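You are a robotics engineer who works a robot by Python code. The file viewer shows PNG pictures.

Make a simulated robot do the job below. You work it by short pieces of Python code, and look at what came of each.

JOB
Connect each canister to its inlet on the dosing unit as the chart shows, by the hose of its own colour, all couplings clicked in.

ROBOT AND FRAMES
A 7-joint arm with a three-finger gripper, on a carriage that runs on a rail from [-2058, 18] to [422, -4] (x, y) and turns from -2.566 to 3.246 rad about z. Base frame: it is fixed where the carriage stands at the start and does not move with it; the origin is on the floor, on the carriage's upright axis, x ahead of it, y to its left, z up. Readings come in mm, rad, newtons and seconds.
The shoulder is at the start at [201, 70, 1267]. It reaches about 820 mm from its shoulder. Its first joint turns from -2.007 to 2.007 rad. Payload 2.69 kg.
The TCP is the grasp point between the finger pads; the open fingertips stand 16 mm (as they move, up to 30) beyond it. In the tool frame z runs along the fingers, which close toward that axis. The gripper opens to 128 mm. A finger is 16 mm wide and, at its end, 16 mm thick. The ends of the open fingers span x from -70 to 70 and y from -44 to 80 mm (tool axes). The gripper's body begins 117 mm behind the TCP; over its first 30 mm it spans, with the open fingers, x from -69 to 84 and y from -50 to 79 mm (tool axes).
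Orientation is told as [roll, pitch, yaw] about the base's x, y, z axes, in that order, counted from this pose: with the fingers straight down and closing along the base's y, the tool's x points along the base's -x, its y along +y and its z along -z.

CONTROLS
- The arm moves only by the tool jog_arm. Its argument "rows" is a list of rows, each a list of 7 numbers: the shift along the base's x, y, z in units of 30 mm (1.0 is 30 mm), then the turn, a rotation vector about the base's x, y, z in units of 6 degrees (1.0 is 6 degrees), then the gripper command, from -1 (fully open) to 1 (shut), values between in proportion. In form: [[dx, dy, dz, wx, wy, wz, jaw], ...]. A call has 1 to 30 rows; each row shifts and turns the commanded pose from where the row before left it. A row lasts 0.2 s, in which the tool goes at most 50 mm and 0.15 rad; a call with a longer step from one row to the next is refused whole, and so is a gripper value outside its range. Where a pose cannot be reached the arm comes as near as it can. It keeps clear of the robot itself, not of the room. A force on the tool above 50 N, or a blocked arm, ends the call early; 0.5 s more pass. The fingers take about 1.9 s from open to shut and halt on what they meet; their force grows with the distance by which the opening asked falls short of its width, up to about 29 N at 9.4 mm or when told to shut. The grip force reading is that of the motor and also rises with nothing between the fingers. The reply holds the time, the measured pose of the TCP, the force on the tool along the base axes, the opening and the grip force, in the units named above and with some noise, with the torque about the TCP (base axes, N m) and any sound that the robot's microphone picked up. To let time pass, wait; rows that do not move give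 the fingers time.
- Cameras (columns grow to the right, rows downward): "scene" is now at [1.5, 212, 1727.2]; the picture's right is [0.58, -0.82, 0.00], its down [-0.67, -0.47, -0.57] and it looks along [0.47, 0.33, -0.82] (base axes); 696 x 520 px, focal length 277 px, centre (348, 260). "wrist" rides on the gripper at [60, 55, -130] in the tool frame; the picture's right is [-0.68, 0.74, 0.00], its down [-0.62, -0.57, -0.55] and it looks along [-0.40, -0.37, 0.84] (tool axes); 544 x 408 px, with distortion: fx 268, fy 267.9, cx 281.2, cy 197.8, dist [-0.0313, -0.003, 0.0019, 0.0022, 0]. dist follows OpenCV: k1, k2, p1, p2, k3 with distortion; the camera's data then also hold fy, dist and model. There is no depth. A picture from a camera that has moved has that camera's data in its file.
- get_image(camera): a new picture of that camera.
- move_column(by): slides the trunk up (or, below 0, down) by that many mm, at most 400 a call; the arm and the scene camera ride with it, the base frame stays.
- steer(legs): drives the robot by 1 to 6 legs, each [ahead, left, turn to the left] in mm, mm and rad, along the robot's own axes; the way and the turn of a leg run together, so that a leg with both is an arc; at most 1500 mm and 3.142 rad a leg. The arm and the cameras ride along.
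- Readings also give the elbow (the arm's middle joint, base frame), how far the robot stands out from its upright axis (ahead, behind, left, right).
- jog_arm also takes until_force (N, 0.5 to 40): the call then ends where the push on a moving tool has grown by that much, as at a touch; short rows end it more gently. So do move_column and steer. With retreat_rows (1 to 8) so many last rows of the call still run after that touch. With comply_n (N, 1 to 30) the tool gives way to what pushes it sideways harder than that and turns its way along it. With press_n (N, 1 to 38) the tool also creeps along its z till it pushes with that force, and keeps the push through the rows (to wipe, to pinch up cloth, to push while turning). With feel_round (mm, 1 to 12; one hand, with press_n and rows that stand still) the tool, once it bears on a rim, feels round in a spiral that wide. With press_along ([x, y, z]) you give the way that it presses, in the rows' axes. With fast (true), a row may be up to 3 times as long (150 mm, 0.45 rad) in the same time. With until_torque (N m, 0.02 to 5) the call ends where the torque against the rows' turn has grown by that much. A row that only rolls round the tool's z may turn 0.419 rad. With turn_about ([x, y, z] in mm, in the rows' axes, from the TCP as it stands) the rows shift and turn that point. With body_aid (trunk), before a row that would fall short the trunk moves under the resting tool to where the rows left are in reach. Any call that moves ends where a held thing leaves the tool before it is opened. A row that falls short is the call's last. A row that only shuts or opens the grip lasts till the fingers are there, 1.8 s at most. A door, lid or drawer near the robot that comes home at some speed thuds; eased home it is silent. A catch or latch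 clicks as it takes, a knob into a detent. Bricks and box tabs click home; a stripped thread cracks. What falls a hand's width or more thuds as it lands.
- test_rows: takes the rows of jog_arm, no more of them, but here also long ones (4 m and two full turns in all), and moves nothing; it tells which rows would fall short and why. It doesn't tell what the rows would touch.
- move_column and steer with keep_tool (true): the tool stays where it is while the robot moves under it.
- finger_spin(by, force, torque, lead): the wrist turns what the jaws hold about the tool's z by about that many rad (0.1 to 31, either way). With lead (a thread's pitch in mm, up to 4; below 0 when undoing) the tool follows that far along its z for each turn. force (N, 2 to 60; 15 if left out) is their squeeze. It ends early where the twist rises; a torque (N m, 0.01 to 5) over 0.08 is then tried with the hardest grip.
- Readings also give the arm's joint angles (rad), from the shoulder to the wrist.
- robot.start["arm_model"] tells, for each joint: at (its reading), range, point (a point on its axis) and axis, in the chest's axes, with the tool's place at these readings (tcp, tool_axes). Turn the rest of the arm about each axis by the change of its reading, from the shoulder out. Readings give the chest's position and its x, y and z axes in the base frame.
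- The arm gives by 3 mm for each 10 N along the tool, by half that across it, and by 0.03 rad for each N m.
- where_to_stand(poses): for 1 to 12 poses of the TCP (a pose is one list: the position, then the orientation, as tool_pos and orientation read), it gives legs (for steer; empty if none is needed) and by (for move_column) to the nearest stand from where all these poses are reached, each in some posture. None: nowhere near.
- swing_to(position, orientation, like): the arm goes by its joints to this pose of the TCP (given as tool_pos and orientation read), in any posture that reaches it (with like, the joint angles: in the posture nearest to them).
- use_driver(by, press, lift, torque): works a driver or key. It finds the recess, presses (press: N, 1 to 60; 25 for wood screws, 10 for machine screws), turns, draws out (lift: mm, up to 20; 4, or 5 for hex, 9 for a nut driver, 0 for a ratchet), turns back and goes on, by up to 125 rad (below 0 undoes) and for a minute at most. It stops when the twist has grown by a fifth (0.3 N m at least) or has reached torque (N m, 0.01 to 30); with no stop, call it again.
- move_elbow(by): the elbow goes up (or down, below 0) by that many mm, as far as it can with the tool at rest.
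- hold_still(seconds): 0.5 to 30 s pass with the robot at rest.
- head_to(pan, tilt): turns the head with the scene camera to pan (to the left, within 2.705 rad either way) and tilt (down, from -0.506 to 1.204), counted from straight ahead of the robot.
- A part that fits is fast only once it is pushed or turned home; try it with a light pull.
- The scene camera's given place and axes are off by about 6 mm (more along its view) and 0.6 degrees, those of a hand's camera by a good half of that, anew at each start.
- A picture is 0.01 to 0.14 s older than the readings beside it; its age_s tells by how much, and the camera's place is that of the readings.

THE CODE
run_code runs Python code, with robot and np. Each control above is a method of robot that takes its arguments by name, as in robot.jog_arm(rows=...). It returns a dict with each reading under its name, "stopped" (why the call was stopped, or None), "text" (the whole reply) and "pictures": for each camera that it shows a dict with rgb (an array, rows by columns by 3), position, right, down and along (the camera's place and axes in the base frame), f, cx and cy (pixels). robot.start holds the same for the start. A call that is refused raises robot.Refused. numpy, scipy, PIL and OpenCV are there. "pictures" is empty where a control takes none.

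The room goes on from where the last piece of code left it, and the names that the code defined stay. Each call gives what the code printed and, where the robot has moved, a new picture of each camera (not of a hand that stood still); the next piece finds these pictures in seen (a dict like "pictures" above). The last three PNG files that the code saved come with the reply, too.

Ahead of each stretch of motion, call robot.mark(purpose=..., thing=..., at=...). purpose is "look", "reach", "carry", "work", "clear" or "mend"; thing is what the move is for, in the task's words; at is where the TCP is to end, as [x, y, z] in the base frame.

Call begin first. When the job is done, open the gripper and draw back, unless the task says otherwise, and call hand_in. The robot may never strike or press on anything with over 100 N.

Request:
begin()

```text
The code runs in /workdir/runs/start0.
time_s: 0.0
tool_pos: [444.3, 130.9, 1360.0]
orientation: [0.0, 0.001, 0.0]
force: [-0.3, -0.4, -0.4]
torque: [-0.02, 0.01, -0.02]
gripper_width: 128.0
finger_force: 0.1
joint angles: [-0.461, 0.215, -0.042, 1.485, -0.716, 2.098, -0.469]
elbow: [223.1, 75.0, 1574.4]
trunk travel left (down, up): [-904.0, 86.0]
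robot x, y, heading: [-1.7, 1.8, -0.005]
stands out: [633.0, 2269.0, 262.0, 219.0]
chest position: [-0.7, -1.1, 1287.6]
chest axes: [[1.0, 0.0, 0.0], [0.0, 1.0, 0.0], [0.0, 0.0, 1.0]]
head pan, tilt: [0.613, 0.965]
at 0 s; pictures: scene, wrist
```

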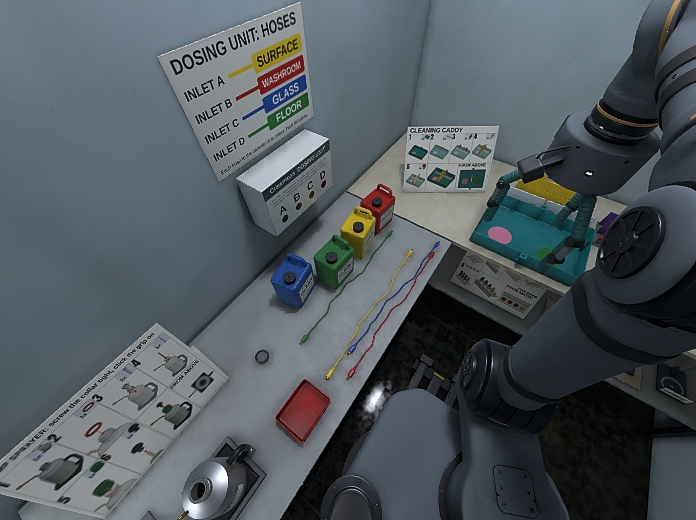

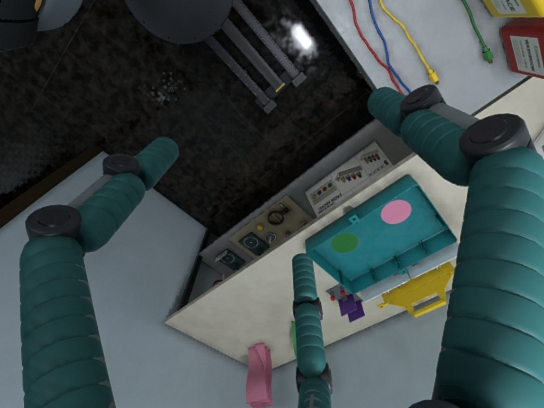

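```python
import cv2, json
from PIL import Image
s=robot.start
print(s.keys())
for k,v in s.items():
    if k not in('pictures','text'): print(k,v)
for c,p in s['pictures'].items():
    print(c,{k:v for k,v in p.items() if k!='rgb'})
def crop(rgb,x0,y0,x1,y1,sc,name):
    im=Image.fromarray(rgb[y0:y1,x0:x1]).resize((int((x1-x0)*sc),int((y1-y0)*sc)),Image.BICUBIC); im.save(name)
rgb=s['pictures']['scene']['rgb']
crop(rgb,140,0,380,250,4,'a.png')
crop(rgb,240,160,470,400,4.5,'b.png')
```

```text
dict_keys(['stopped', 'text', 'time_s', 'tool_pos', 'orientation', 'force', 'torque', 'gripper_width', 'finger_force', 'joint angles', 'elbow', 'trunk travel left (down, up)', 'robot x, y, heading', 'stands out', 'chest position', 'chest axes', 'head pan, tilt', 'pictures', 'arm_model'])
stopped None
time_s 0.0
tool_pos [444.3, 130.9, 1360.0]
orientation [0.0, 0.001, 0.0]
force [-0.3, -0.4, -0.4]
torque [-0.02, 0.01, -0.02]
gripper_width 128.0
finger_force 0.1
joint angles [-0.461, 0.215, -0.042, 1.485, -0.716, 2.098, -0.469]
elbow [223.1, 75.0, 1574.4]
trunk travel left (down, up) [-904.0, 86.0]
robot x, y, heading [-1.7, 1.8, -0.005]
stands out [633.0, 2269.0, 262.0, 219.0]
chest position [-0.7, -1.1, 1287.6]
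chest axes [[1.0, 0.0, 0.0], [0.0, 1.0, 0.0], [0.0, 0.0, 1.0]]
head pan, tilt [0.613, 0.965]
arm_model {'at': [-0.46042, 0.21468, -0.04136, 1.48458, -0.71558, 2.09771, -0.46984], 'range': [[-1.95477, 1.95477], [-2.35619, 2.35619], [-0.31416, 2.70526], [0.03491, 2.56563], [-2.86234, 2.86234], [-2.86234, 2.86234], [-3.00197, 3.00197]], 'point': [[60.0, 0.0, -100.0], [200.7, 69.8, -20.0], [200.7, 69.8, 0.0], [223.2, 75.4, 288.4], [290.6, 92.3, 332.7], [443.1, 130.5, 352.9], [443.1, 130.5, 282.9]], 'axis': [[0.0, 0.0, -1.0], [0.0, 0.0, -1.0], [-0.2431, 0.97, 0.0], [-0.2431, 0.97, 0.0], [0.9621, 0.2412, 0.1272], [0.3924, 0.7721, -0.4998], [0.0002, 0.0003, -1.0]], 'slides': [False, False, False, False, False, False, False], 'tcp': [443.2, 130.6, 72.9], 'tool_axes': [[-1.0, 0.0003, -0.0002], [0.0003, 1.0, 0.0003], [0.0002, 0.0003, -1.0]]}
scene {'position': array([1.5000e+00, 2.1200e+02, 1.7272e+03]), 'right': array([ 0.5754, -0.8179,  0.    ]), 'down': array([-0.6721, -0.4729, -0.5697]), 'along': array([ 0.466 ,  0.3278, -0.8218]), 'f': 276.6, 'cx': 348.0, 'cy': 260.0, 'age_s': 0.032}
wrist {'position': array([ 384.1,  186.4, 1489.1]), 'right': array([0.6764, 0.7366, 0.0022]), 'down': array([ 0.6154, -0.5669,  0.5477]), 'along': array([ 0.4047, -0.3692, -0.8366]), 'f': 268.0, 'cx': 281.2, 'cy': 197.8, 'fy': 267.9, 'dist': array([-0.0313, -0.003 ,  0.0019,  0.0022,  0.    ]), 'model': 'radial', 'age_s': 0.029}
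at 0 s; pictures: a.png, b.png
```

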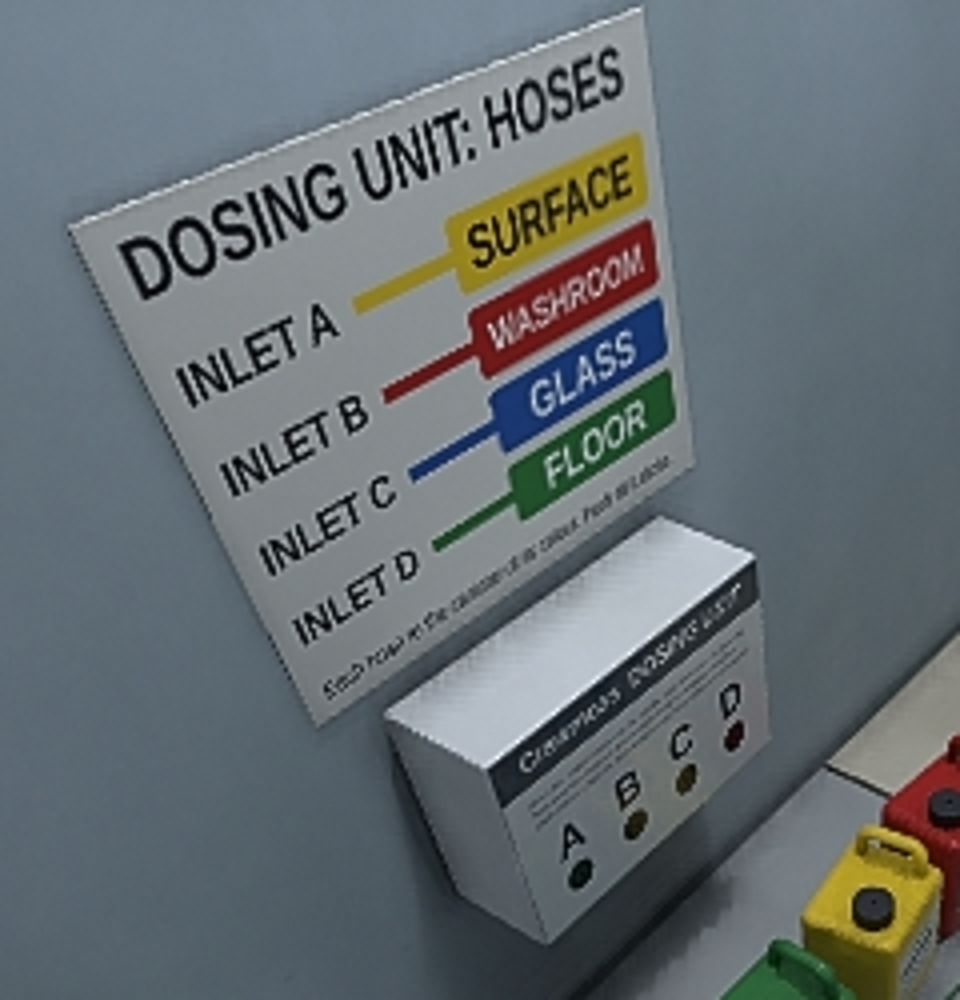

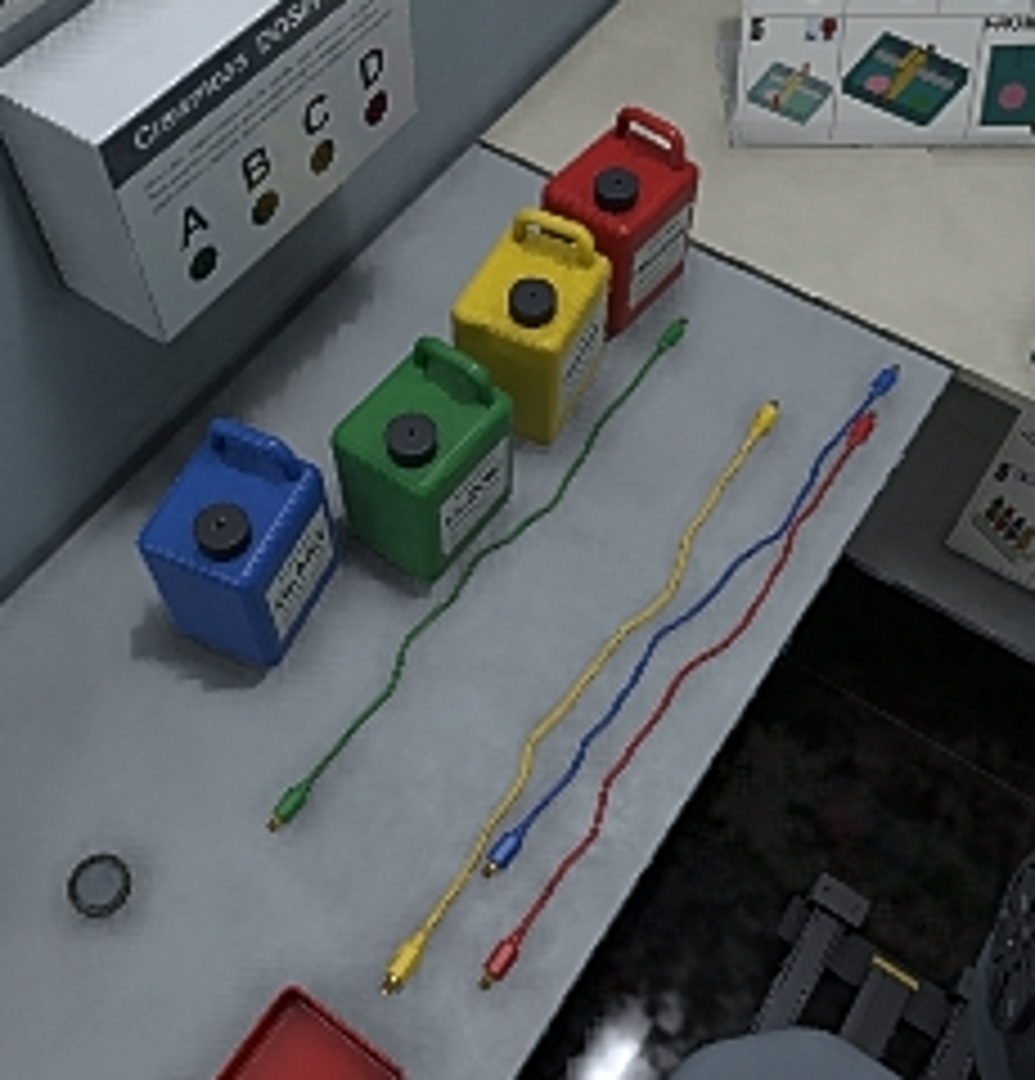

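```python
from scipy.spatial.transform import Rotation as Rot
np.set_printoptions(precision=1,suppress=True,linewidth=150)
def ray(p,u,v):
    if 'dist' in p:
        K=np.array([[p['f'],0,p['cx']],[0,p['fy'],p['cy']],[0,0,1]])
        xy=cv2.undistortPoints(np.array([[[u,v]]],float),K,np.array(p['dist']))[0,0]
    else: xy=np.array([(u-p['cx'])/p['f'],(v-p['cy'])/p['f']])
    d=np.array(p['right'])*xy[0]+np.array(p['down'])*xy[1]+np.array(p['along'])
    return np.array(p['position'],float),d/np.linalg.norm(d)
def proj(p,X):
    X=np.atleast_2d(np.array(X,float))-p['position']
    c=np.stack([X@p['right'],X@p['down'],X@p['along']],1)
    if 'dist' in p:
        K=np.array([[p['f'],0,p['cx']],[0,p['fy'],p['cy']],[0,0,1]])
        return cv2.projectPoints(c,np.zeros(3),np.zeros(3),K,np.array(p['dist']))[0][:,0,:]
    return np.stack([c[:,0]/c[:,2]*p['f']+p['cx'],c[:,1]/c[:,2]*p['f']+p['cy']],1)
def onplane(p,u,v,val,ax=2):
    o,d=ray(p,u,v); return o+d*(val-o[ax])/d[ax]
def tri(obs):
    A=np.zeros((3,3));b=np.zeros(3);R=[]
    for p,u,v in obs:
        o,d=ray(p,u,v);M=np.eye(3)-np.outer(d,d);A+=M;b+=M@o;R.append((o,M))
    X=np.linalg.solve(A,b)
    return X,[round(float(np.linalg.norm(M@(X-o))),1) for o,M in R]
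S0=s['pictures']['scene'];W0=s['pictures']['wrist']
crop(W0['rgb'],330,0,544,140,5,'a.png')
def c2(x,y,x0,y0,sc): return ((x+.5)/sc-.5+x0,(y+.5)/sc-.5+y0)
print(tri([(S0,*c2(765,418,240,160,4.5)),(W0,433,75)]))
print(tri([(S0,*c2(673,335,240,160,4.5)),(W0,487,55)]))
print(tri([(S0,500,235),(W0,396,212)]))
```

```text
(array([706.6, 392.1, 796.6]), [2.9, 2.9])
(array([765.4, 521.6, 769.6]), [2.8, 2.8])
(array([956.7, 122. , 854.4]), [0.6, 0.6])
at 0 s; pictures: a.png
```

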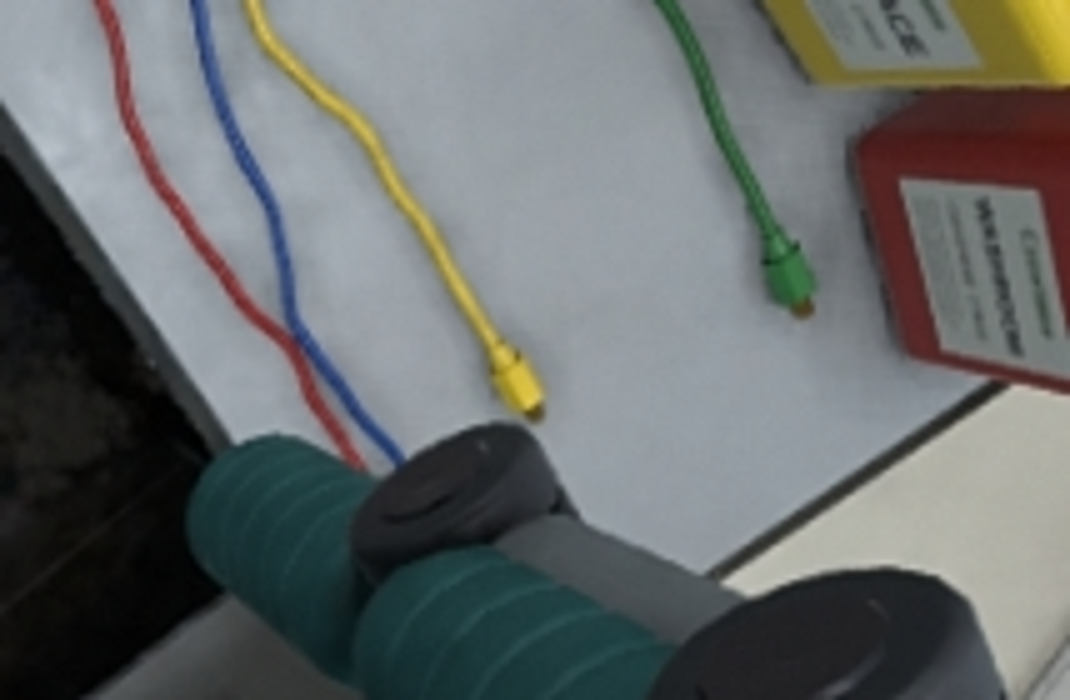

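```python
def b2(x,y): return c2(x,y,240,160,4.5)
pts={'g near':(290,803),'g far':(673,335),'y near':(403,962),'y far':(765,418),'b near':(505,850),'b far':(884,382),'r near':(502,958),'r far':(861,430),
'edge1':(950,372),'edge2':(530,1060),'back1':(482,143),'back2':(5,600),'ring':(100,885),'tray':(293,988),
'blue front-left bottom':(272,665),'green flb':(430,582),'yellow flb':(548,443),'blue frb':(340,560)}
for z in (780,):
  for k,v in pts.items(): print(k,onplane(S0,*b2(*v),z))
for k,v in {'blue cap':(221,527),'green cap':(410,436),'yellow cap':(533,300),'red cap':(616,187)}.items():
    print(k,[onplane(S0,*b2(*v),z) for z in (900,930)])
for k,v in {'A':(203,264),'B':(265,207),'C':(321,156),'D':(375,107)}.items():
    print(k,[onplane(S0,*b2(*v),y,1) for y in (650,700)])
```

```text
g near [179.8 524.6 780. ]
g far [759.2 520.7 780. ]
y near [137.3 382.2 780. ]
y far [720.9 398.1 780. ]
b near [245.8 367.8 780. ]
b far [825.1 324.6 780. ]
r near [180.6 325.4 780. ]
r far [760.2 317.9 780. ]
edge1 [873.3 277.6 780. ]
edge2 [136.7 271.4 780. ]
back1 [878.5 836.8 780. ]
back2 [174.8 838.8 780. ]
ring [ 50.5 600.1 780. ]
tray [ 78.2 435.7 780. ]
blue front-left bottom [260.2 612.3 780. ]
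green flb [398.  551.9 780. ]
yellow flb [579.  549.7 780. ]
blue frb [370.3 629.2 780. ]
blue cap [array([293.3, 670.4, 900. ]), array([282.7, 653.8, 930. ])]
green cap [array([446.9, 602.8, 900. ]), array([430.7, 588.7, 930. ])]
yellow cap [array([627. , 603.1, 900. ]), array([604.3, 588.9, 930. ])]
red cap [array([790.5, 618.3, 900. ]), array([761.9, 603.5, 930. ])]
A [array([ 327.1,  650. , 1177.4]), array([ 364.2,  700. , 1114.7])]
B [array([ 383.9,  650. , 1179.1]), array([ 427.6,  700. , 1116.5])]
C [array([ 438.6,  650. , 1180.3]), array([ 488.5,  700. , 1117.9])]
D [array([ 494.7,  650. , 1181.4]), array([ 551. ,  700. , 1119.1])]
at 0 s; pictures: none, as the robot has not moved
```

```python
crop(S0['rgb'],470,90,660,300,5,'a.png')
crop(W0['rgb'],0,0,544,408,2.2,'b.png')
print(s['text'])
```

```text
time_s: 0.0
tool_pos: [444.3, 130.9, 1360.0]
orientation: [0.0, 0.001, 0.0]
force: [-0.3, -0.4, -0.4]
torque: [-0.02, 0.01, -0.02]
gripper_width: 128.0
finger_force: 0.1
joint angles: [-0.461, 0.215, -0.042, 1.485, -0.716, 2.098, -0.469]
elbow: [223.1, 75.0, 1574.4]
trunk travel left (down, up): [-904.0, 86.0]
robot x, y, heading: [-1.7, 1.8, -0.005]
stands out: [633.0, 2269.0, 262.0, 219.0]
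chest position: [-0.7, -1.1, 1287.6]
chest axes: [[1.0, 0.0, 0.0], [0.0, 1.0, 0.0], [0.0, 0.0, 1.0]]
head pan, tilt: [0.613, 0.965]
at 0 s; pictures: a.png, b.png
```

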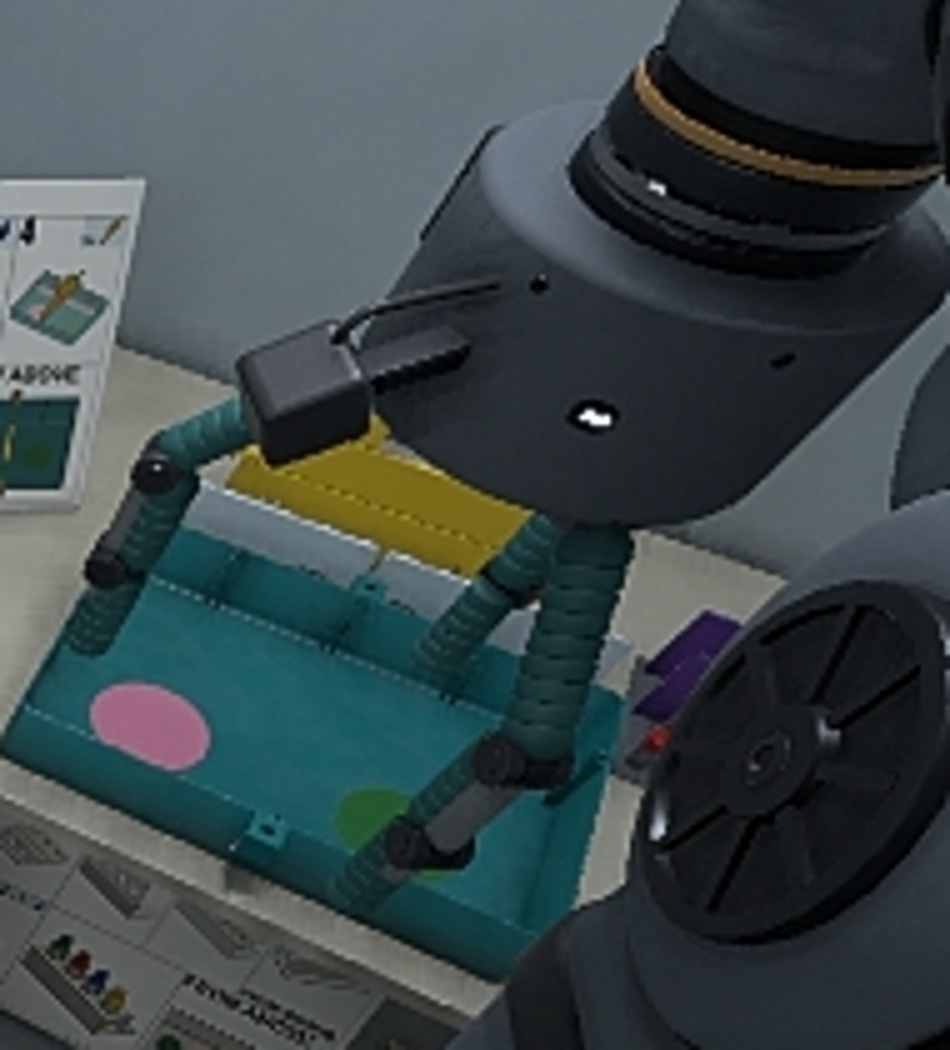

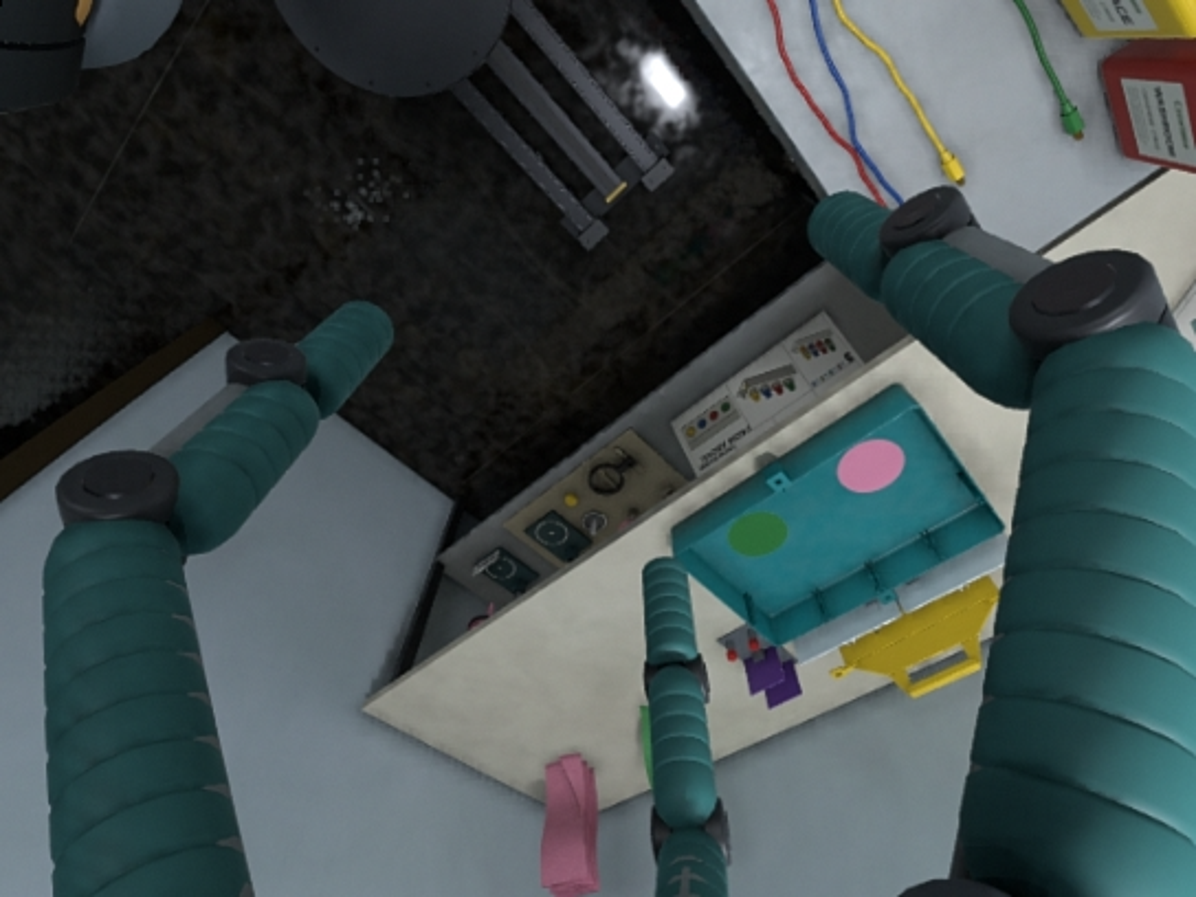

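```python
from scipy.optimize import least_squares
AM=s['arm_model'];Q0=np.array(AM['at']);PT=np.array(AM['point']);AX=np.array(AM['axis']);AX/=np.linalg.norm(AX,axis=1)[:,None];RG=np.array(AM['range'])
RT0=np.array(AM['tool_axes']).T;TCP0=np.array(AM['tcp'])
R00=np.diag([-1.,1,-1])
def o2R(o): return Rot.from_euler('xyz',o).as_matrix()@R00
def R2o(R): return Rot.from_matrix(R@R00.T).as_euler('xyz')
def rod(a,t):
    K=np.array([[0,-a[2],a[1]],[a[2],0,-a[0]],[-a[1],a[0],0]]);return np.eye(3)+np.sin(t)*K+(1-np.cos(t))*K@K
def fk(q,chest,hd,full=False):
    R=rod([0,0,1.],hd);t=np.array(chest,float);P=[];A=[]
    for i in range(7):
        P.append(R@PT[i]+t);A.append(R@AX[i])
        Ri=rod(AX[i],q[i]-Q0[i]);t=t+R@(PT[i]-Ri@PT[i]);R=R@Ri
    p=R@TCP0+t
    return (p,R@RT0,np.array(P),np.array(A)) if full else (p,R@RT0)
def ik(p,R,q,chest,hd,it=60,marg=0.05):
    q=np.array(q,float)
    for k in range(it):
        pp,RR,P,A=fk(q,chest,hd,True)
        e=np.r_[(p-pp)/300,Rot.from_matrix(R@RR.T).as_rotvec()]
        if np.linalg.norm(e)<1e-4:break
        J=np.vstack([np.cross(A,pp-P).T/300,A.T])
        act=np.ones(7)
        for _ in range(3):
            Ja=J*act
            dq=Ja.T@np.linalg.solve(Ja@Ja.T+1e-3*np.eye(6),e)
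            m=np.abs(dq).max()
            if m>0.3:dq*=0.3/m
            bad=((q+dq<RG[:,0]+marg)&(dq<0))|((q+dq>RG[:,1]-marg)&(dq>0))
            if not bad.any():break
            act[bad]=0
        q=np.clip(q+dq,RG[:,0]+marg,RG[:,1]-marg)
    return q,np.linalg.norm(e)
print(fk(s['joint angles'],s['chest position'],0))
np.set_printoptions(precision=2,suppress=True,linewidth=150)
print(fk(np.zeros(7),[0,0,0],0,True))
def mkR(z,y):
    z=np.array(z,float);z/=np.linalg.norm(z);y=np.array(y,float);y=y-z*(y@z);y/=np.linalg.norm(y);return np.stack([np.cross(y,z),y,z],1)
poses=[]
for x,y,sg in [(180,525,-1),(759,520,1),(137,382,-1),(825,325,1)]:
    R=mkR([sg*.6,0,-.8],[sg,0,0]);poses.append([x,y,810,*R2o(R)])
for x in(400,610):
    R=mkR([0,.8,-.6],[0,0,1]);poses.append([x,700,1060,*R2o(R)])
for x,y in [(290,660),(770,610)]:
    R=mkR([0,0,-1],[0,1,0]);poses.append([x,y,960,*R2o(R)])
r=robot.where_to_stand(poses=[[float(a) for a in p] for p in poses]);print(r['text'])
```

```text
(array([ 442.3,  129.5, 1360.6]), array([[-1.,  0.,  0.],
       [ 0.,  1.,  0.],
       [-0.,  0., -1.]]))
(array([217.02,  -0.04, 800.26]), array([[ 1.,  0.,  0.],
       [-0.,  1., -0.],
       [-0.,  0.,  1.]]), array([[  60.  ,    0.  , -100.  ],
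       [ 217.06,    0.01,  -20.  ],
       [ 217.06,    0.01,    0.  ],
       [ 252.15,   -0.03,  287.19],
       [ 217.05,   -0.01,  361.75],
       [ 217.05,   -0.05,  520.26],
       [ 217.06,   -0.08,  590.26]]), array([[ 0.  ,  0.  , -1.  ],
       [ 0.  ,  0.  , -1.  ],
       [ 0.  ,  1.  ,  0.  ],
       [ 0.  ,  1.  ,  0.  ],
       [ 0.  ,  0.  ,  1.  ],
       [ 0.  ,  0.87,  0.5 ],
       [ 0.  , -0.  ,  1.  ]]))
legs: [[419.3, -3.6, 0.0], [0.0, 0.0, 1.047]]
by: 0.0
at 0 s; pictures: scene, wrist
```

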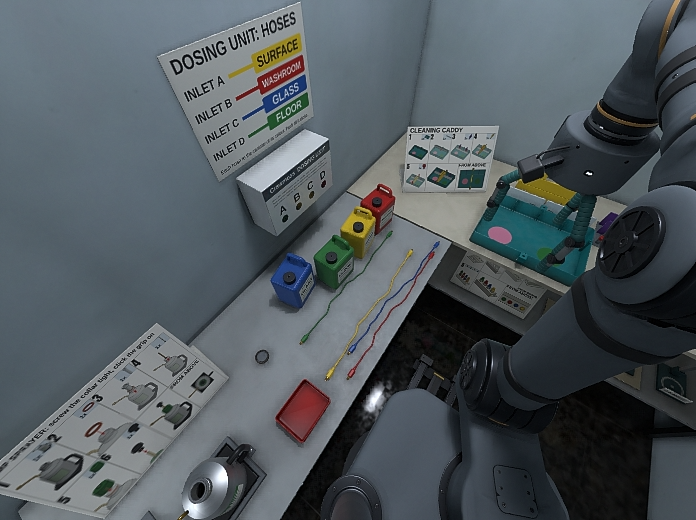

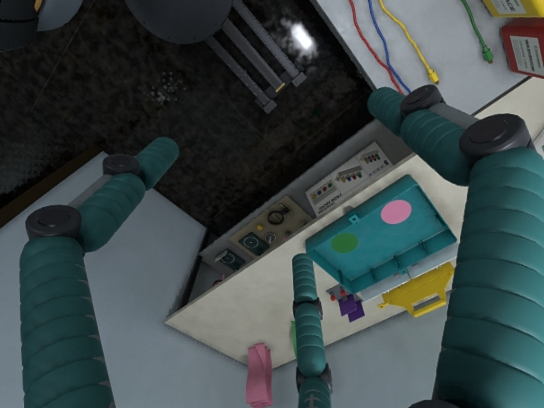

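```python
def show(r,keys=('stopped','time_s','tool_pos','orientation','force','torque','gripper_width','finger_force','joint angles')):
    print(' | '.join(f"{k}={r.get(k)}" for k in keys))
    ex=[l for l in r['text'].split('\n') if l.split(':')[0] not in ('time_s','tool_pos','orientation','force','torque','gripper_width','finger_force','joint angles','elbow','trunk travel left (down, up)','robot x, y, heading','stands out','chest position','chest axes','head pan, tilt')]
    if ex: print('   >>',ex)
robot.mark(purpose='reach',thing='hoses on the bench',at=[863,127,1360])
r=robot.steer(legs=[[415,-3.5,0]]);print(r['text'])
r=robot.head_to(pan=1.5,tilt=0.95);show(r)
def grab(cam,n=4):
    ps=[robot.get_image(camera=cam)['pictures'][cam] for i in range(n)]
    p=dict(ps[-1]);p['rgb']=np.mean([q['rgb'].astype(float) for q in ps],0).round().astype(np.uint8)
    for k in('position','right','down','along'):p[k]=np.mean([q[k] for q in ps],0)
    return p
S1=grab('scene');W1=grab('wrist')
print({k:v for k,v in S1.items() if k!='rgb'})
```

```text
time_s: 2.9
tool_pos: [844.5, 127.6, 1360.3]
orientation: [0.0, 0.0, 0.002]
force: [0.7, -0.5, 0.8]
torque: [0.0, 0.02, 0.0]
gripper_width: 128.0
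finger_force: 0.1
joint angles: [-0.461, 0.215, -0.042, 1.485, -0.716, 2.098, -0.469]
elbow: [626.3, 72.2, 1576.3]
trunk travel left (down, up): [-904.0, 86.0]
robot x, y, heading: [399.4, -4.0, 0.002]
stands out: [524.0, 2670.0, 262.0, 218.0]
chest position: [402.3, -2.8, 1287.5]
chest axes: [[1.0, 0.0031, -0.0007], [-0.0031, 1.0, 0.0003], [0.0007, -0.0003, 1.0]]
head pan, tilt: [0.613, 0.965]
stopped=None | time_s=4.5 | tool_pos=[844.4, 129.1, 1359.4] | orientation=[0.0, 0.0, 0.002] | force=[0.4, -0.4, -1.0] | torque=[0.02, 0.01, 0.0] | gripper_width=128.0 | finger_force=0.1 | joint angles=[-0.461, 0.215, -0.042, 1.485, -0.716, 2.098, -0.469]
{'position': array([ 345.9,  240.7, 1728.3]), 'right': array([ 1.  , -0.07,  0.  ]), 'down': array([-0.05, -0.81, -0.58]), 'along': array([ 0.04,  0.58, -0.81]), 'f': 276.6, 'cx': 348.0, 'cy': 260.0, 'age_s': 0.024}
at 4 s; pictures: scene, wrist
```

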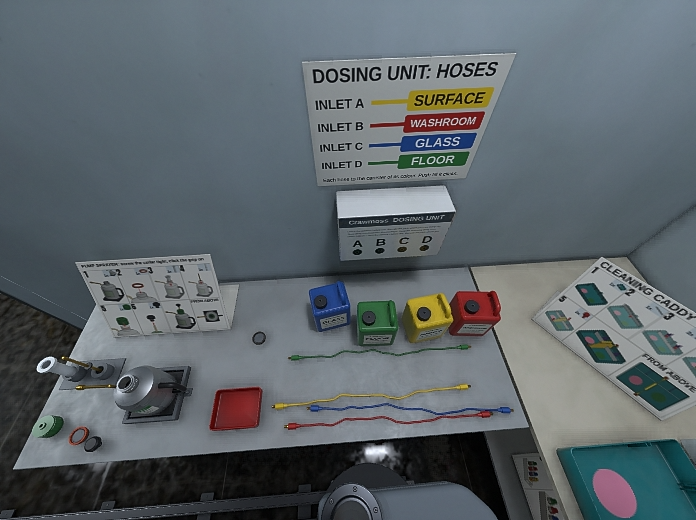

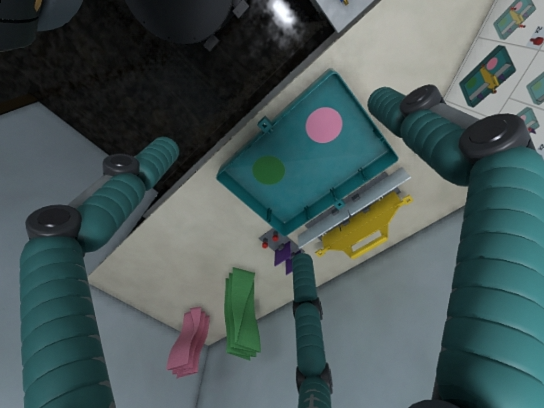

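```python
crop(S1['rgb'],295,165,515,355,5,'a.png')
crop(S1['rgb'],260,330,530,440,4.5,'b.png')
crop(S1['rgb'],300,50,520,200,5,'c.png')
```

```text
at 4 s; pictures: a.png, b.png, c.png
```

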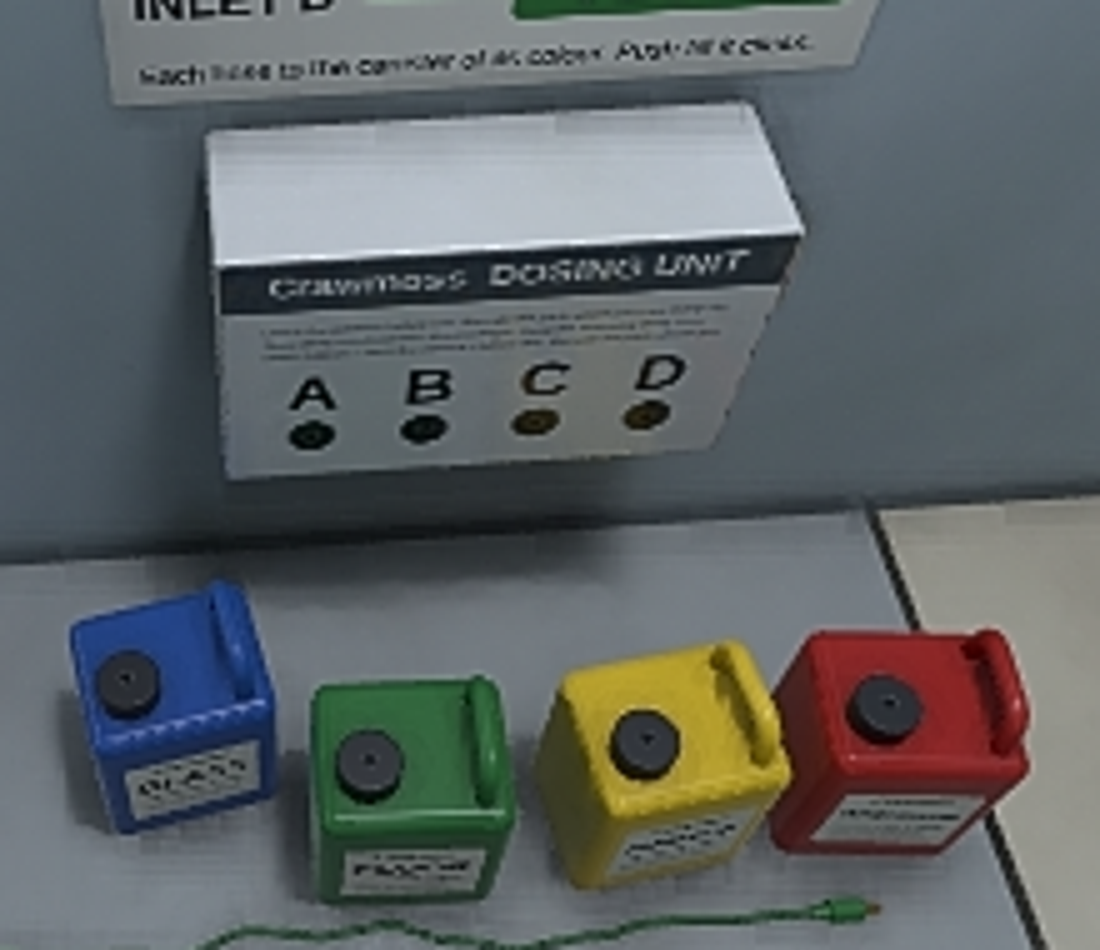

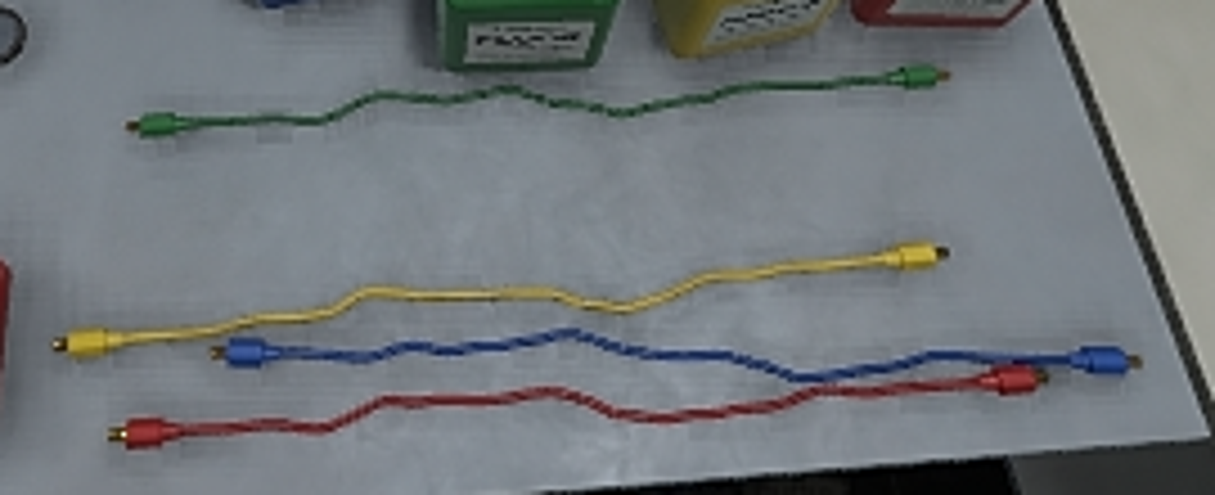

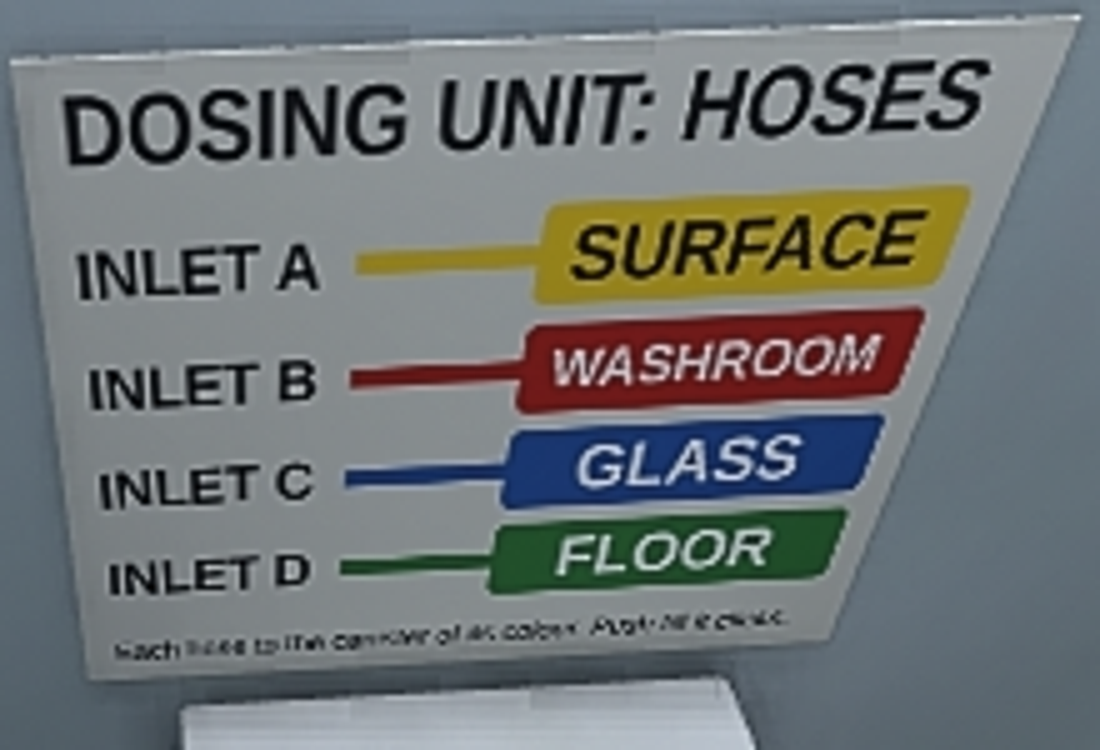

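```python
np.set_printoptions(precision=1,suppress=True,linewidth=150)
a1=lambda x,y:c2(x,y,295,165,5); b1=lambda x,y:c2(x,y,260,330,4.5); a0=lambda x,y:c2(x,y,140,0,4)
M={'A':(b2(203,264),a1(312,435)),'B':(b2(265,207),a1(423,429)),'C':(b2(321,156),a1(535,422)),'D':(b2(375,107),a1(647,415)),
'bcap':(b2(221,525),a1(126,679)),'gcap':(b2(411,433),a1(369,761)),'ycap':(b2(534,298),a1(647,739)),'rcap':(b2(618,184),a1(887,703)),
'uTL':(a0(487,768),a1(217,268)),'uTR':(a0(755,555),a1(804,234)),'uBL':(a0(547,944),a1(229,480)),'uBR':(a0(772,740),a1(716,448)),'ubackL':(a0(385,714),a1(207,132)),'ubackR':(a0(658,517),a1(752,101)),
'g near':(b2(290,803),b1(158,125)),'g far':(b2(673,335),b1(920,76)),'y near':(b2(403,962),b1(87,342)),'y far':(b2(765,418),b1(916,256)),
'b near':(b2(505,850),b1(246,352)),'b far':(b2(884,382),b1(1106,360)),'r near':(b2(502,958),b1(146,433)),'r far':(b2(861,430),b1(1017,379)),
'corner':(b2(950,372),b1(1208,436)),'backcorner':(b2(482,143),a1(868,511)),'yhandle':(b2(560,222),a1(752,690))}
G={}
for k,(u,v) in M.items():
    G[k],e=tri([(S0,*u),(S1,*v)]);print(k,G[k],e)
for k,v in {'ytip':(53,345),'yb0':(67,344),'yb1':(107,341),'yr':(124,340),'ytop':(87,329),'ybot':(87,356),'ytip2':(949,252),'yb02':(935,254),'yb12':(897,257)}.items():print(k,onplane(S1,*b1(*v),785))
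```

```text
A [ 409.3  761.6 1039. ] [1.0, 1.0]
B [ 478.3  758.6 1044. ] [0.5, 0.5]
C [ 549.8  761.7 1041.2] [0.3, 0.3]
D [ 621.3  762.5 1041.4] [0.1, 0.1]
bcap [283.4 655.  932. ] [1.0, 1.0]
gcap [432.5 589.3 931.8] [0.4, 0.4]
ycap [608.  592.1 928.8] [1.8, 1.8]
rcap [763.3 604.2 933.6] [1.7, 1.7]
uTL [ 354.2  758.8 1195.7] [0.1, 0.1]
uTR [ 673.9  765.5 1193.7] [0.7, 0.7]
uBL [356.2 760.  999.6] [0.1, 0.1]
uBR [677.6 763.5 997.8] [1.6, 1.6]
ubackL [ 353.5  864.8 1195.6] [1.4, 1.4]
ubackR [ 676.8  876.8 1190.7] [1.2, 1.2]
g near [182.8 531.  763.8] [1.0, 1.0]
g far [773.2 528.2 762.9] [1.8, 1.8]
y near [139.9 386.5 761.7] [1.0, 1.0]
y far [725.8 400.2 773.5] [0.8, 0.8]
b near [250.1 372.1 763.1] [1.5, 1.5]
b far [839.9 327.8 763. ] [1.2, 1.2]
r near [183.7 328.7 763.3] [1.3, 1.3]
r far [776.  321.1 760.3] [1.0, 1.0]
corner [891.6 279.8 760. ] [0.9, 0.9]
backcorner [890.6 850.  769.4] [5.2, 5.2]
yhandle [669.9 607.2 959.3] [1.1, 1.1]
ytip [121.9 383.7 785. ]
yb0 [131.3 383.6 785. ]
yb1 [158.2 383.6 785. ]
yr [169.6 383.5 785. ]
ytop [144.1 391.9 785. ]
ybot [145.4 375.5 785. ]
ytip2 [745.2 400.1 785. ]
yb02 [734.9 399.5 785. ]
yb12 [707.7 399.3 785. ]
at 4 s; pictures: none, as the robot has not moved
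```

```python
im=cv2.resize(S0['rgb'][60:300,470:696],None,fx=4.5,fy=4.5,interpolation=cv2.INTER_CUBIC)
p0=np.array(s['tool_pos']);R0=o2R(s['orientation'])
for z,rad,col in[(-117,50,(255,0,0)),(-150,62,(0,255,0)),(-185,70,(255,255,0)),(-210,42,(0,255,255)),(-280,45,(255,0,255))]:
    t=np.linspace(0,2*np.pi,60);X=p0+(R0@np.stack([rad*np.cos(t),rad*np.sin(t),z+0*t])).T
    uv=(proj(S0,X)-[470,60]+.5)*4.5-.5
    cv2.polylines(im,[uv.astype(np.int32)],True,col,1)
Image.fromarray(im).save('a.png')
rs=[robot.get_image(camera='wrist') for i in range(6)]
print(rs[0].keys());print(rs[0]['text'])
print(np.array([r['pictures']['wrist']['position'] for r in rs]))
print(robot.test_rows(rows=[[-5,5,0,0,0,5,-1]])['text'])
```

```text
dict_keys(['stopped', 'text', 'taken', 'pictures'])
taken
[[ 785.8  182.9 1490.4]
 [ 785.8  182.9 1490.4]
 [ 785.8  182.9 1490.4]
 [ 785.8  182.9 1490.4]
 [ 785.8  182.9 1490.4]
 [ 785.8  182.9 1490.4]]
every row is in reach
at 4 s; pictures: scene, wrist, a.png
```

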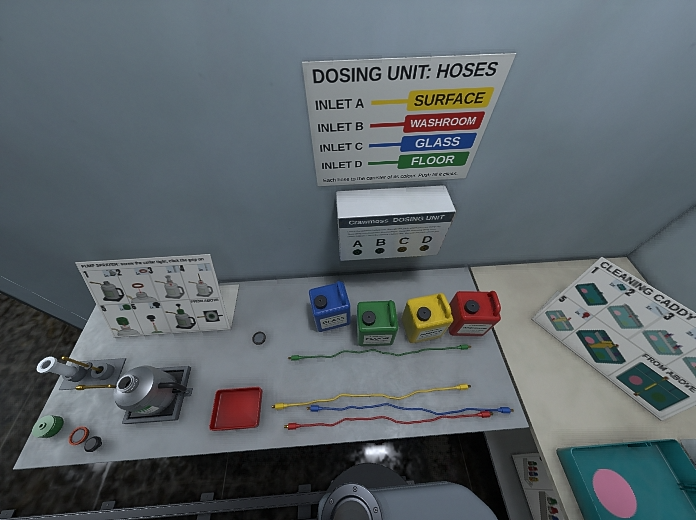

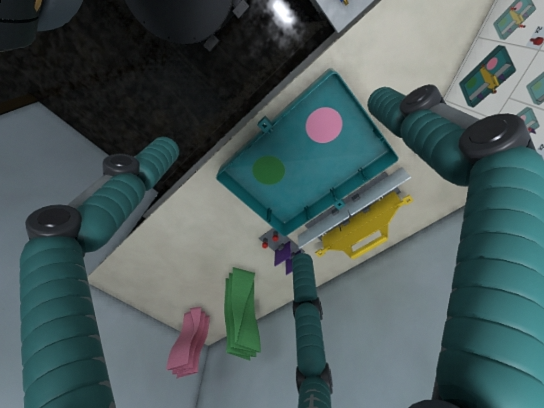

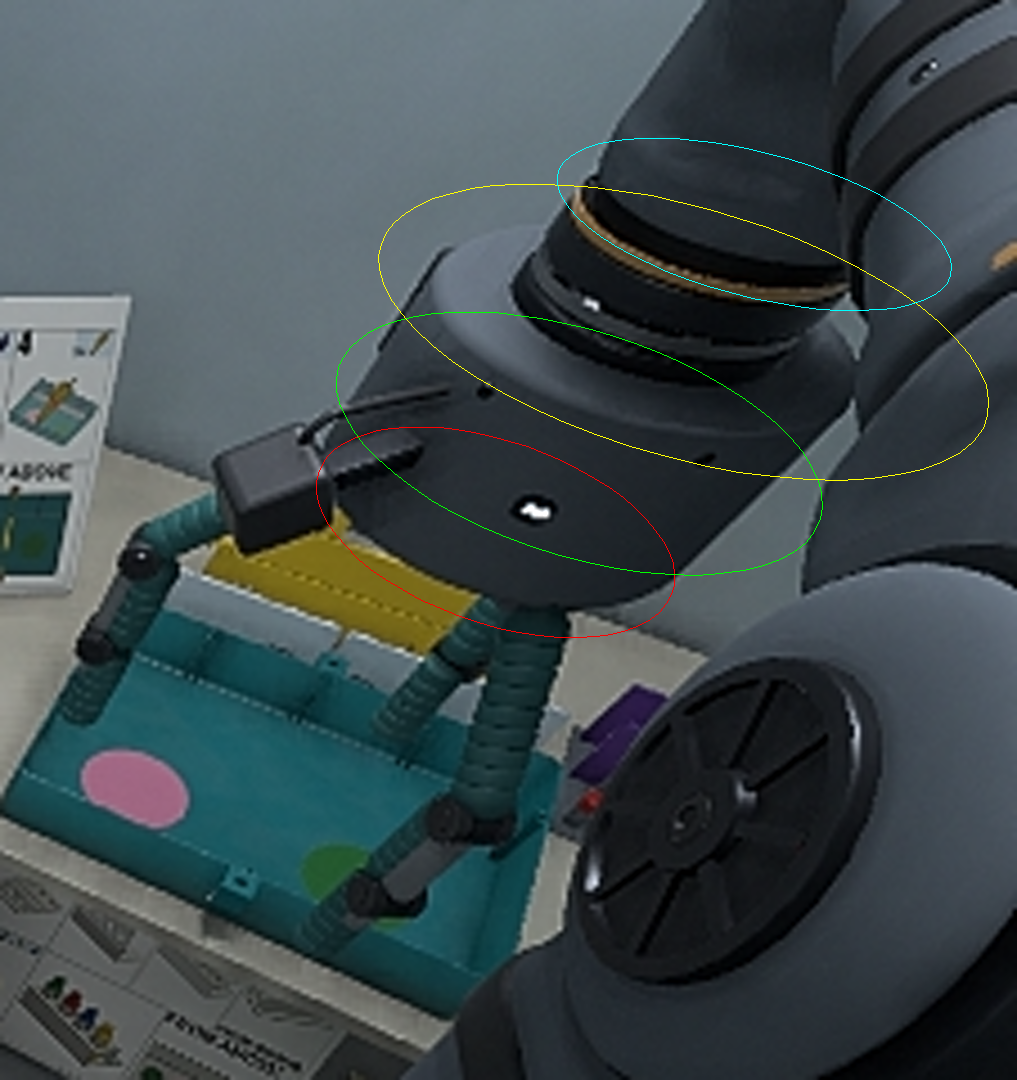

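```python
from scipy.spatial.transform import Slerp
np.set_printoptions(precision=2,suppress=True,linewidth=170)
def Rz(a): return rod([0,0,1.],a)
TOPA={1:0.,2:np.radians(120),3:np.radians(-120)}
def graspR(d,u,th,top):
    d=np.array(d,float);d/=np.linalg.norm(d);u=np.array(u,float);u-=d*(u@d);u/=np.linalg.norm(u);th=np.radians(th)
    return mkR(np.cos(th)*d-np.sin(th)*u,np.sin(th)*d+np.cos(th)*u)@Rz(TOPA[top])
def seg(p0,R0,p1,R1,n):
    rv=Rot.from_matrix(R1@R0.T).as_rotvec()
    return [(p0+(p1-p0)*t,Rot.from_rotvec(rv*t).as_matrix()@R0) for t in np.linspace(0,1,n+1)[1:]]
def simpath(q,keys,chest,hd,verbose=True):
    p,R=fk(q,chest,hd);out=[]
    for name,p1,R1 in keys:
        p1=np.array(p1,float);worst=0;q_=q.copy();trav=0
        for pp,RR in seg(p,R,p1,R1,25):
            qn,e=ik(pp,RR,q,chest,hd,20);worst=max(worst,e);trav+=np.abs(qn-q).sum();q=qn
        if verbose:print(f'  {name:10s}',q,'err %.3f'%worst,'rot %.0f'%np.degrees(Rot.from_matrix(R1@R.T).magnitude()),'trav %.1f'%trav)
        p,R=p1,R1;out.append(worst)
    return q,max(out)
qs=np.array(s['joint angles']);chest=np.array([402,-3,1287.5])
for hd in(1.2,):
  for top in(1,2):
    for un,u in(('-x',[-1,0,0]),('-x-y',[-1,-1,0]),('-y',[0,-1,0])):
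      print(hd,top,un)
      keys=[('ynear',[170,386,785],graspR([-1,0,0],[0,0,1],30,top)),('ycap',[608,592,980],graspR([0,0,-1],u,30,top)),
      ('yfar',[700,400,785],graspR([1,0,0],[0,0,1],30,top)),('A',[409,720,1060],graspR([0,1,0],[0,0,1],30,top))]
      simpath(qs,keys,chest,hd)
```

```text
1.2 1 -x
  ynear      [-1.02  1.04  1.91  1.52  1.06  1.13 -2.21] err 0.000 rot 63 trav 11.9
  ycap       [-0.5   0.29  0.98  1.73 -1.22  0.71  0.57] err 0.000 rot 90 trav 11.2
  yfar       [-1.81  2.03  2.1   0.1  -1.34  0.98  2.91] err 0.306 rot 180 trav 12.7
  A          [-1.81  1.82  1.68  0.1   0.58  0.7   0.49] err 0.421 rot 90 trav 6.8
1.2 1 -x-y
  ynear      [-1.02  1.04  1.91  1.52  1.06  1.13 -2.21] err 0.000 rot 63 trav 11.9
  ycap       [-1.02  1.17  0.93  1.87  0.74 -0.24 -1.94] err 0.000 rot 98 trav 4.2
  yfar       [-0.2  -0.13  2.04  2.12  1.46 -1.78 -2.9 ] err 0.394 rot 149 trav 7.6
  A          [-0.38 -0.4   1.44  2.52  1.78 -2.81 -2.9 ] err 0.510 rot 90 trav 4.1
1.2 1 -y
  ynear      [-1.02  1.04  1.91  1.52  1.06  1.13 -2.21] err 0.000 rot 63 trav 11.9
  ycap       [-1.75  2.12  1.33  0.83  0.38  0.77 -2.92] err 0.000 rot 120 trav 6.8
  yfar       [-1.8   1.95  2.12  0.49 -2.    1.01 -2.45] err 0.000 rot 120 trav 5.3
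  A          [-1.9   1.7   1.19  1.1  -2.76  0.08 -2.08] err 0.241 rot 90 trav 5.6
1.2 2 -x
  ynear      [-0.89  0.84  1.92  1.58  1.16  1.14 -0.2 ] err 0.000 rot 111 trav 9.0
  ycap       [-0.49  0.29  0.98  1.73 -1.22  0.71  2.67] err 0.000 rot 90 trav 11.2
  yfar       [-0.2  -0.14  1.94  1.63 -2.2   1.31  0.63] err 0.000 rot 180 trav 5.6
  A          [ 0.69 -1.47  1.03  1.75 -2.81  0.84  0.09] err 0.000 rot 90 trav 6.9
1.2 2 -x-y
  ynear      [-0.89  0.84  1.92  1.58  1.16  1.14 -0.2 ] err 0.000 rot 111 trav 9.0
  ycap       [-1.16  1.33  0.97  1.75  0.99 -0.17 -0.16] err 0.000 rot 98 trav 4.5
  yfar       [-0.45  0.32  1.93  1.62  1.54 -1.4  -1.79] err 0.000 rot 149 trav 6.7
  A          [-0.37 -0.06  0.91  2.3   0.42 -1.32 -2.24] err 0.000 rot 90 trav 5.6
1.2 2 -y
  ynear      [-0.89  0.84  1.92  1.58  1.16  1.14 -0.2 ] err 0.000 rot 111 trav 9.0
  ycap       [-1.2   1.63  1.05  1.53  1.02  0.47 -1.43] err 0.000 rot 120 trav 5.3
  yfar       [-0.54  0.47  1.93  1.6   1.5  -1.42 -1.82] err 0.000 rot 120 trav 7.7
  A          [-0.43  0.05  0.91  2.3   0.39 -1.32 -2.25] err 0.000 rot 90 trav 5.7
at 4 s; pictures: none, as the robot has not moved
```

```python
robot.mark(purpose='reach',thing='yellow hose',at=[416,459,1360])
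r=robot.steer(legs=[[0,0,1.25]]);print(r['text'])
r=robot.head_to(pan=-0.05,tilt=0.95);show(r)
LAST=r
S2=grab('scene',1);W2=grab('wrist',1)
W2['tp']=np.array(r['tool_pos']);W2['tR']=o2R(r['orientation'])
```

```text
time_s: 8.1
tool_pos: [411.3, 459.6, 1360.3]
orientation: [0.001, -0.002, 1.264]
force: [0.6, -1.0, -0.3]
torque: [-0.01, 0.01, 0.01]
gripper_width: 128.0
finger_force: 0.1
joint angles: [-0.461, 0.215, -0.042, 1.485, -0.716, 2.098, -0.469]
elbow: [395.9, 230.1, 1575.0]
trunk travel left (down, up): [-904.0, 86.0]
robot x, y, heading: [400.2, -2.3, 1.262]
stands out: [523.0, 907.0, 2586.0, 256.0]
chest position: [402.0, -2.4, 1287.5]
chest axes: [[0.3043, 0.9526, -0.0001], [-0.9526, 0.3043, 0.0001], [0.0002, 0.0001, 1.0]]
head pan, tilt: [1.501, 0.949]
stopped=None | time_s=10.1 | tool_pos=[411.0, 459.5, 1360.4] | orientation=[0.001, -0.002, 1.264] | force=[-0.3, -0.2, 0.6] | torque=[-0.02, 0.03, -0.02] | gripper_width=128.0 | finger_force=0.0 | joint angles=[-0.461, 0.215, -0.042, 1.485, -0.716, 2.098, -0.469]
at 10 s; pictures: scene, wrist
```

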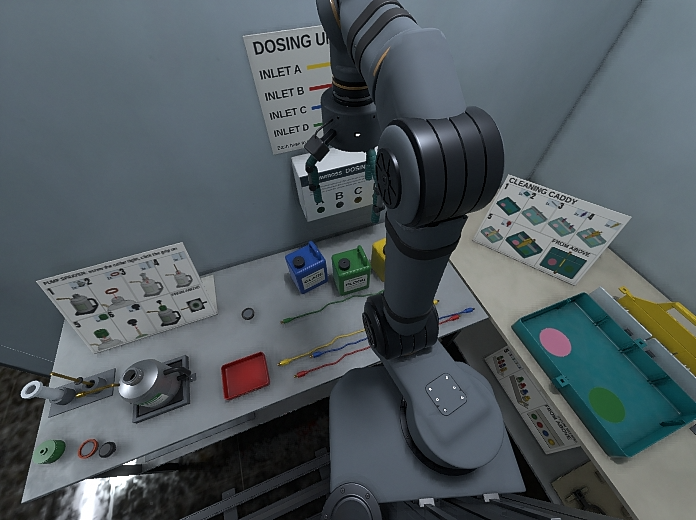

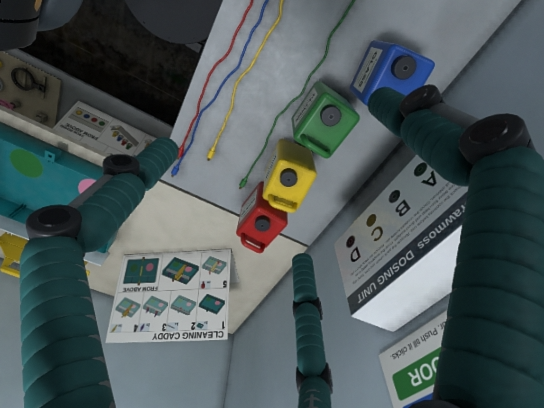

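```python
crop(W2['rgb'],160,30,450,270,4,'a.png')
crop(W2['rgb'],325,140,465,300,7,'b.png')
for k in ['A','B','C','D','bcap','gcap','ycap','rcap','g far','y far','b far','r far']:
    print(k,(proj(W2,G[k])[0]),(proj(W2,G[k])[0]-[160,30]+.5)*4-.5)
```

```text
A [421.43 167.36] [1047.22  550.94]
B [395.96 194.74] [945.33 660.45]
C [373.23 219.24] [854.42 758.44]
D [352.68 241.26] [772.21 846.52]
bcap [404.45  65.84] [979.29 144.85]
gcap [330.92 115.89] [685.16 345.07]
ycap [289.17 179.4 ] [518.17 599.11]
rcap [263.59 226.27] [415.85 786.58]
g far [243.72 184.55] [336.37 619.69]
y far [210.57 155.58] [203.79 503.81]
b far [175.86 173.24] [ 64.93 574.46]
r far [180.56 155.27] [ 83.73 502.59]
at 10 s; pictures: a.png, b.png
```

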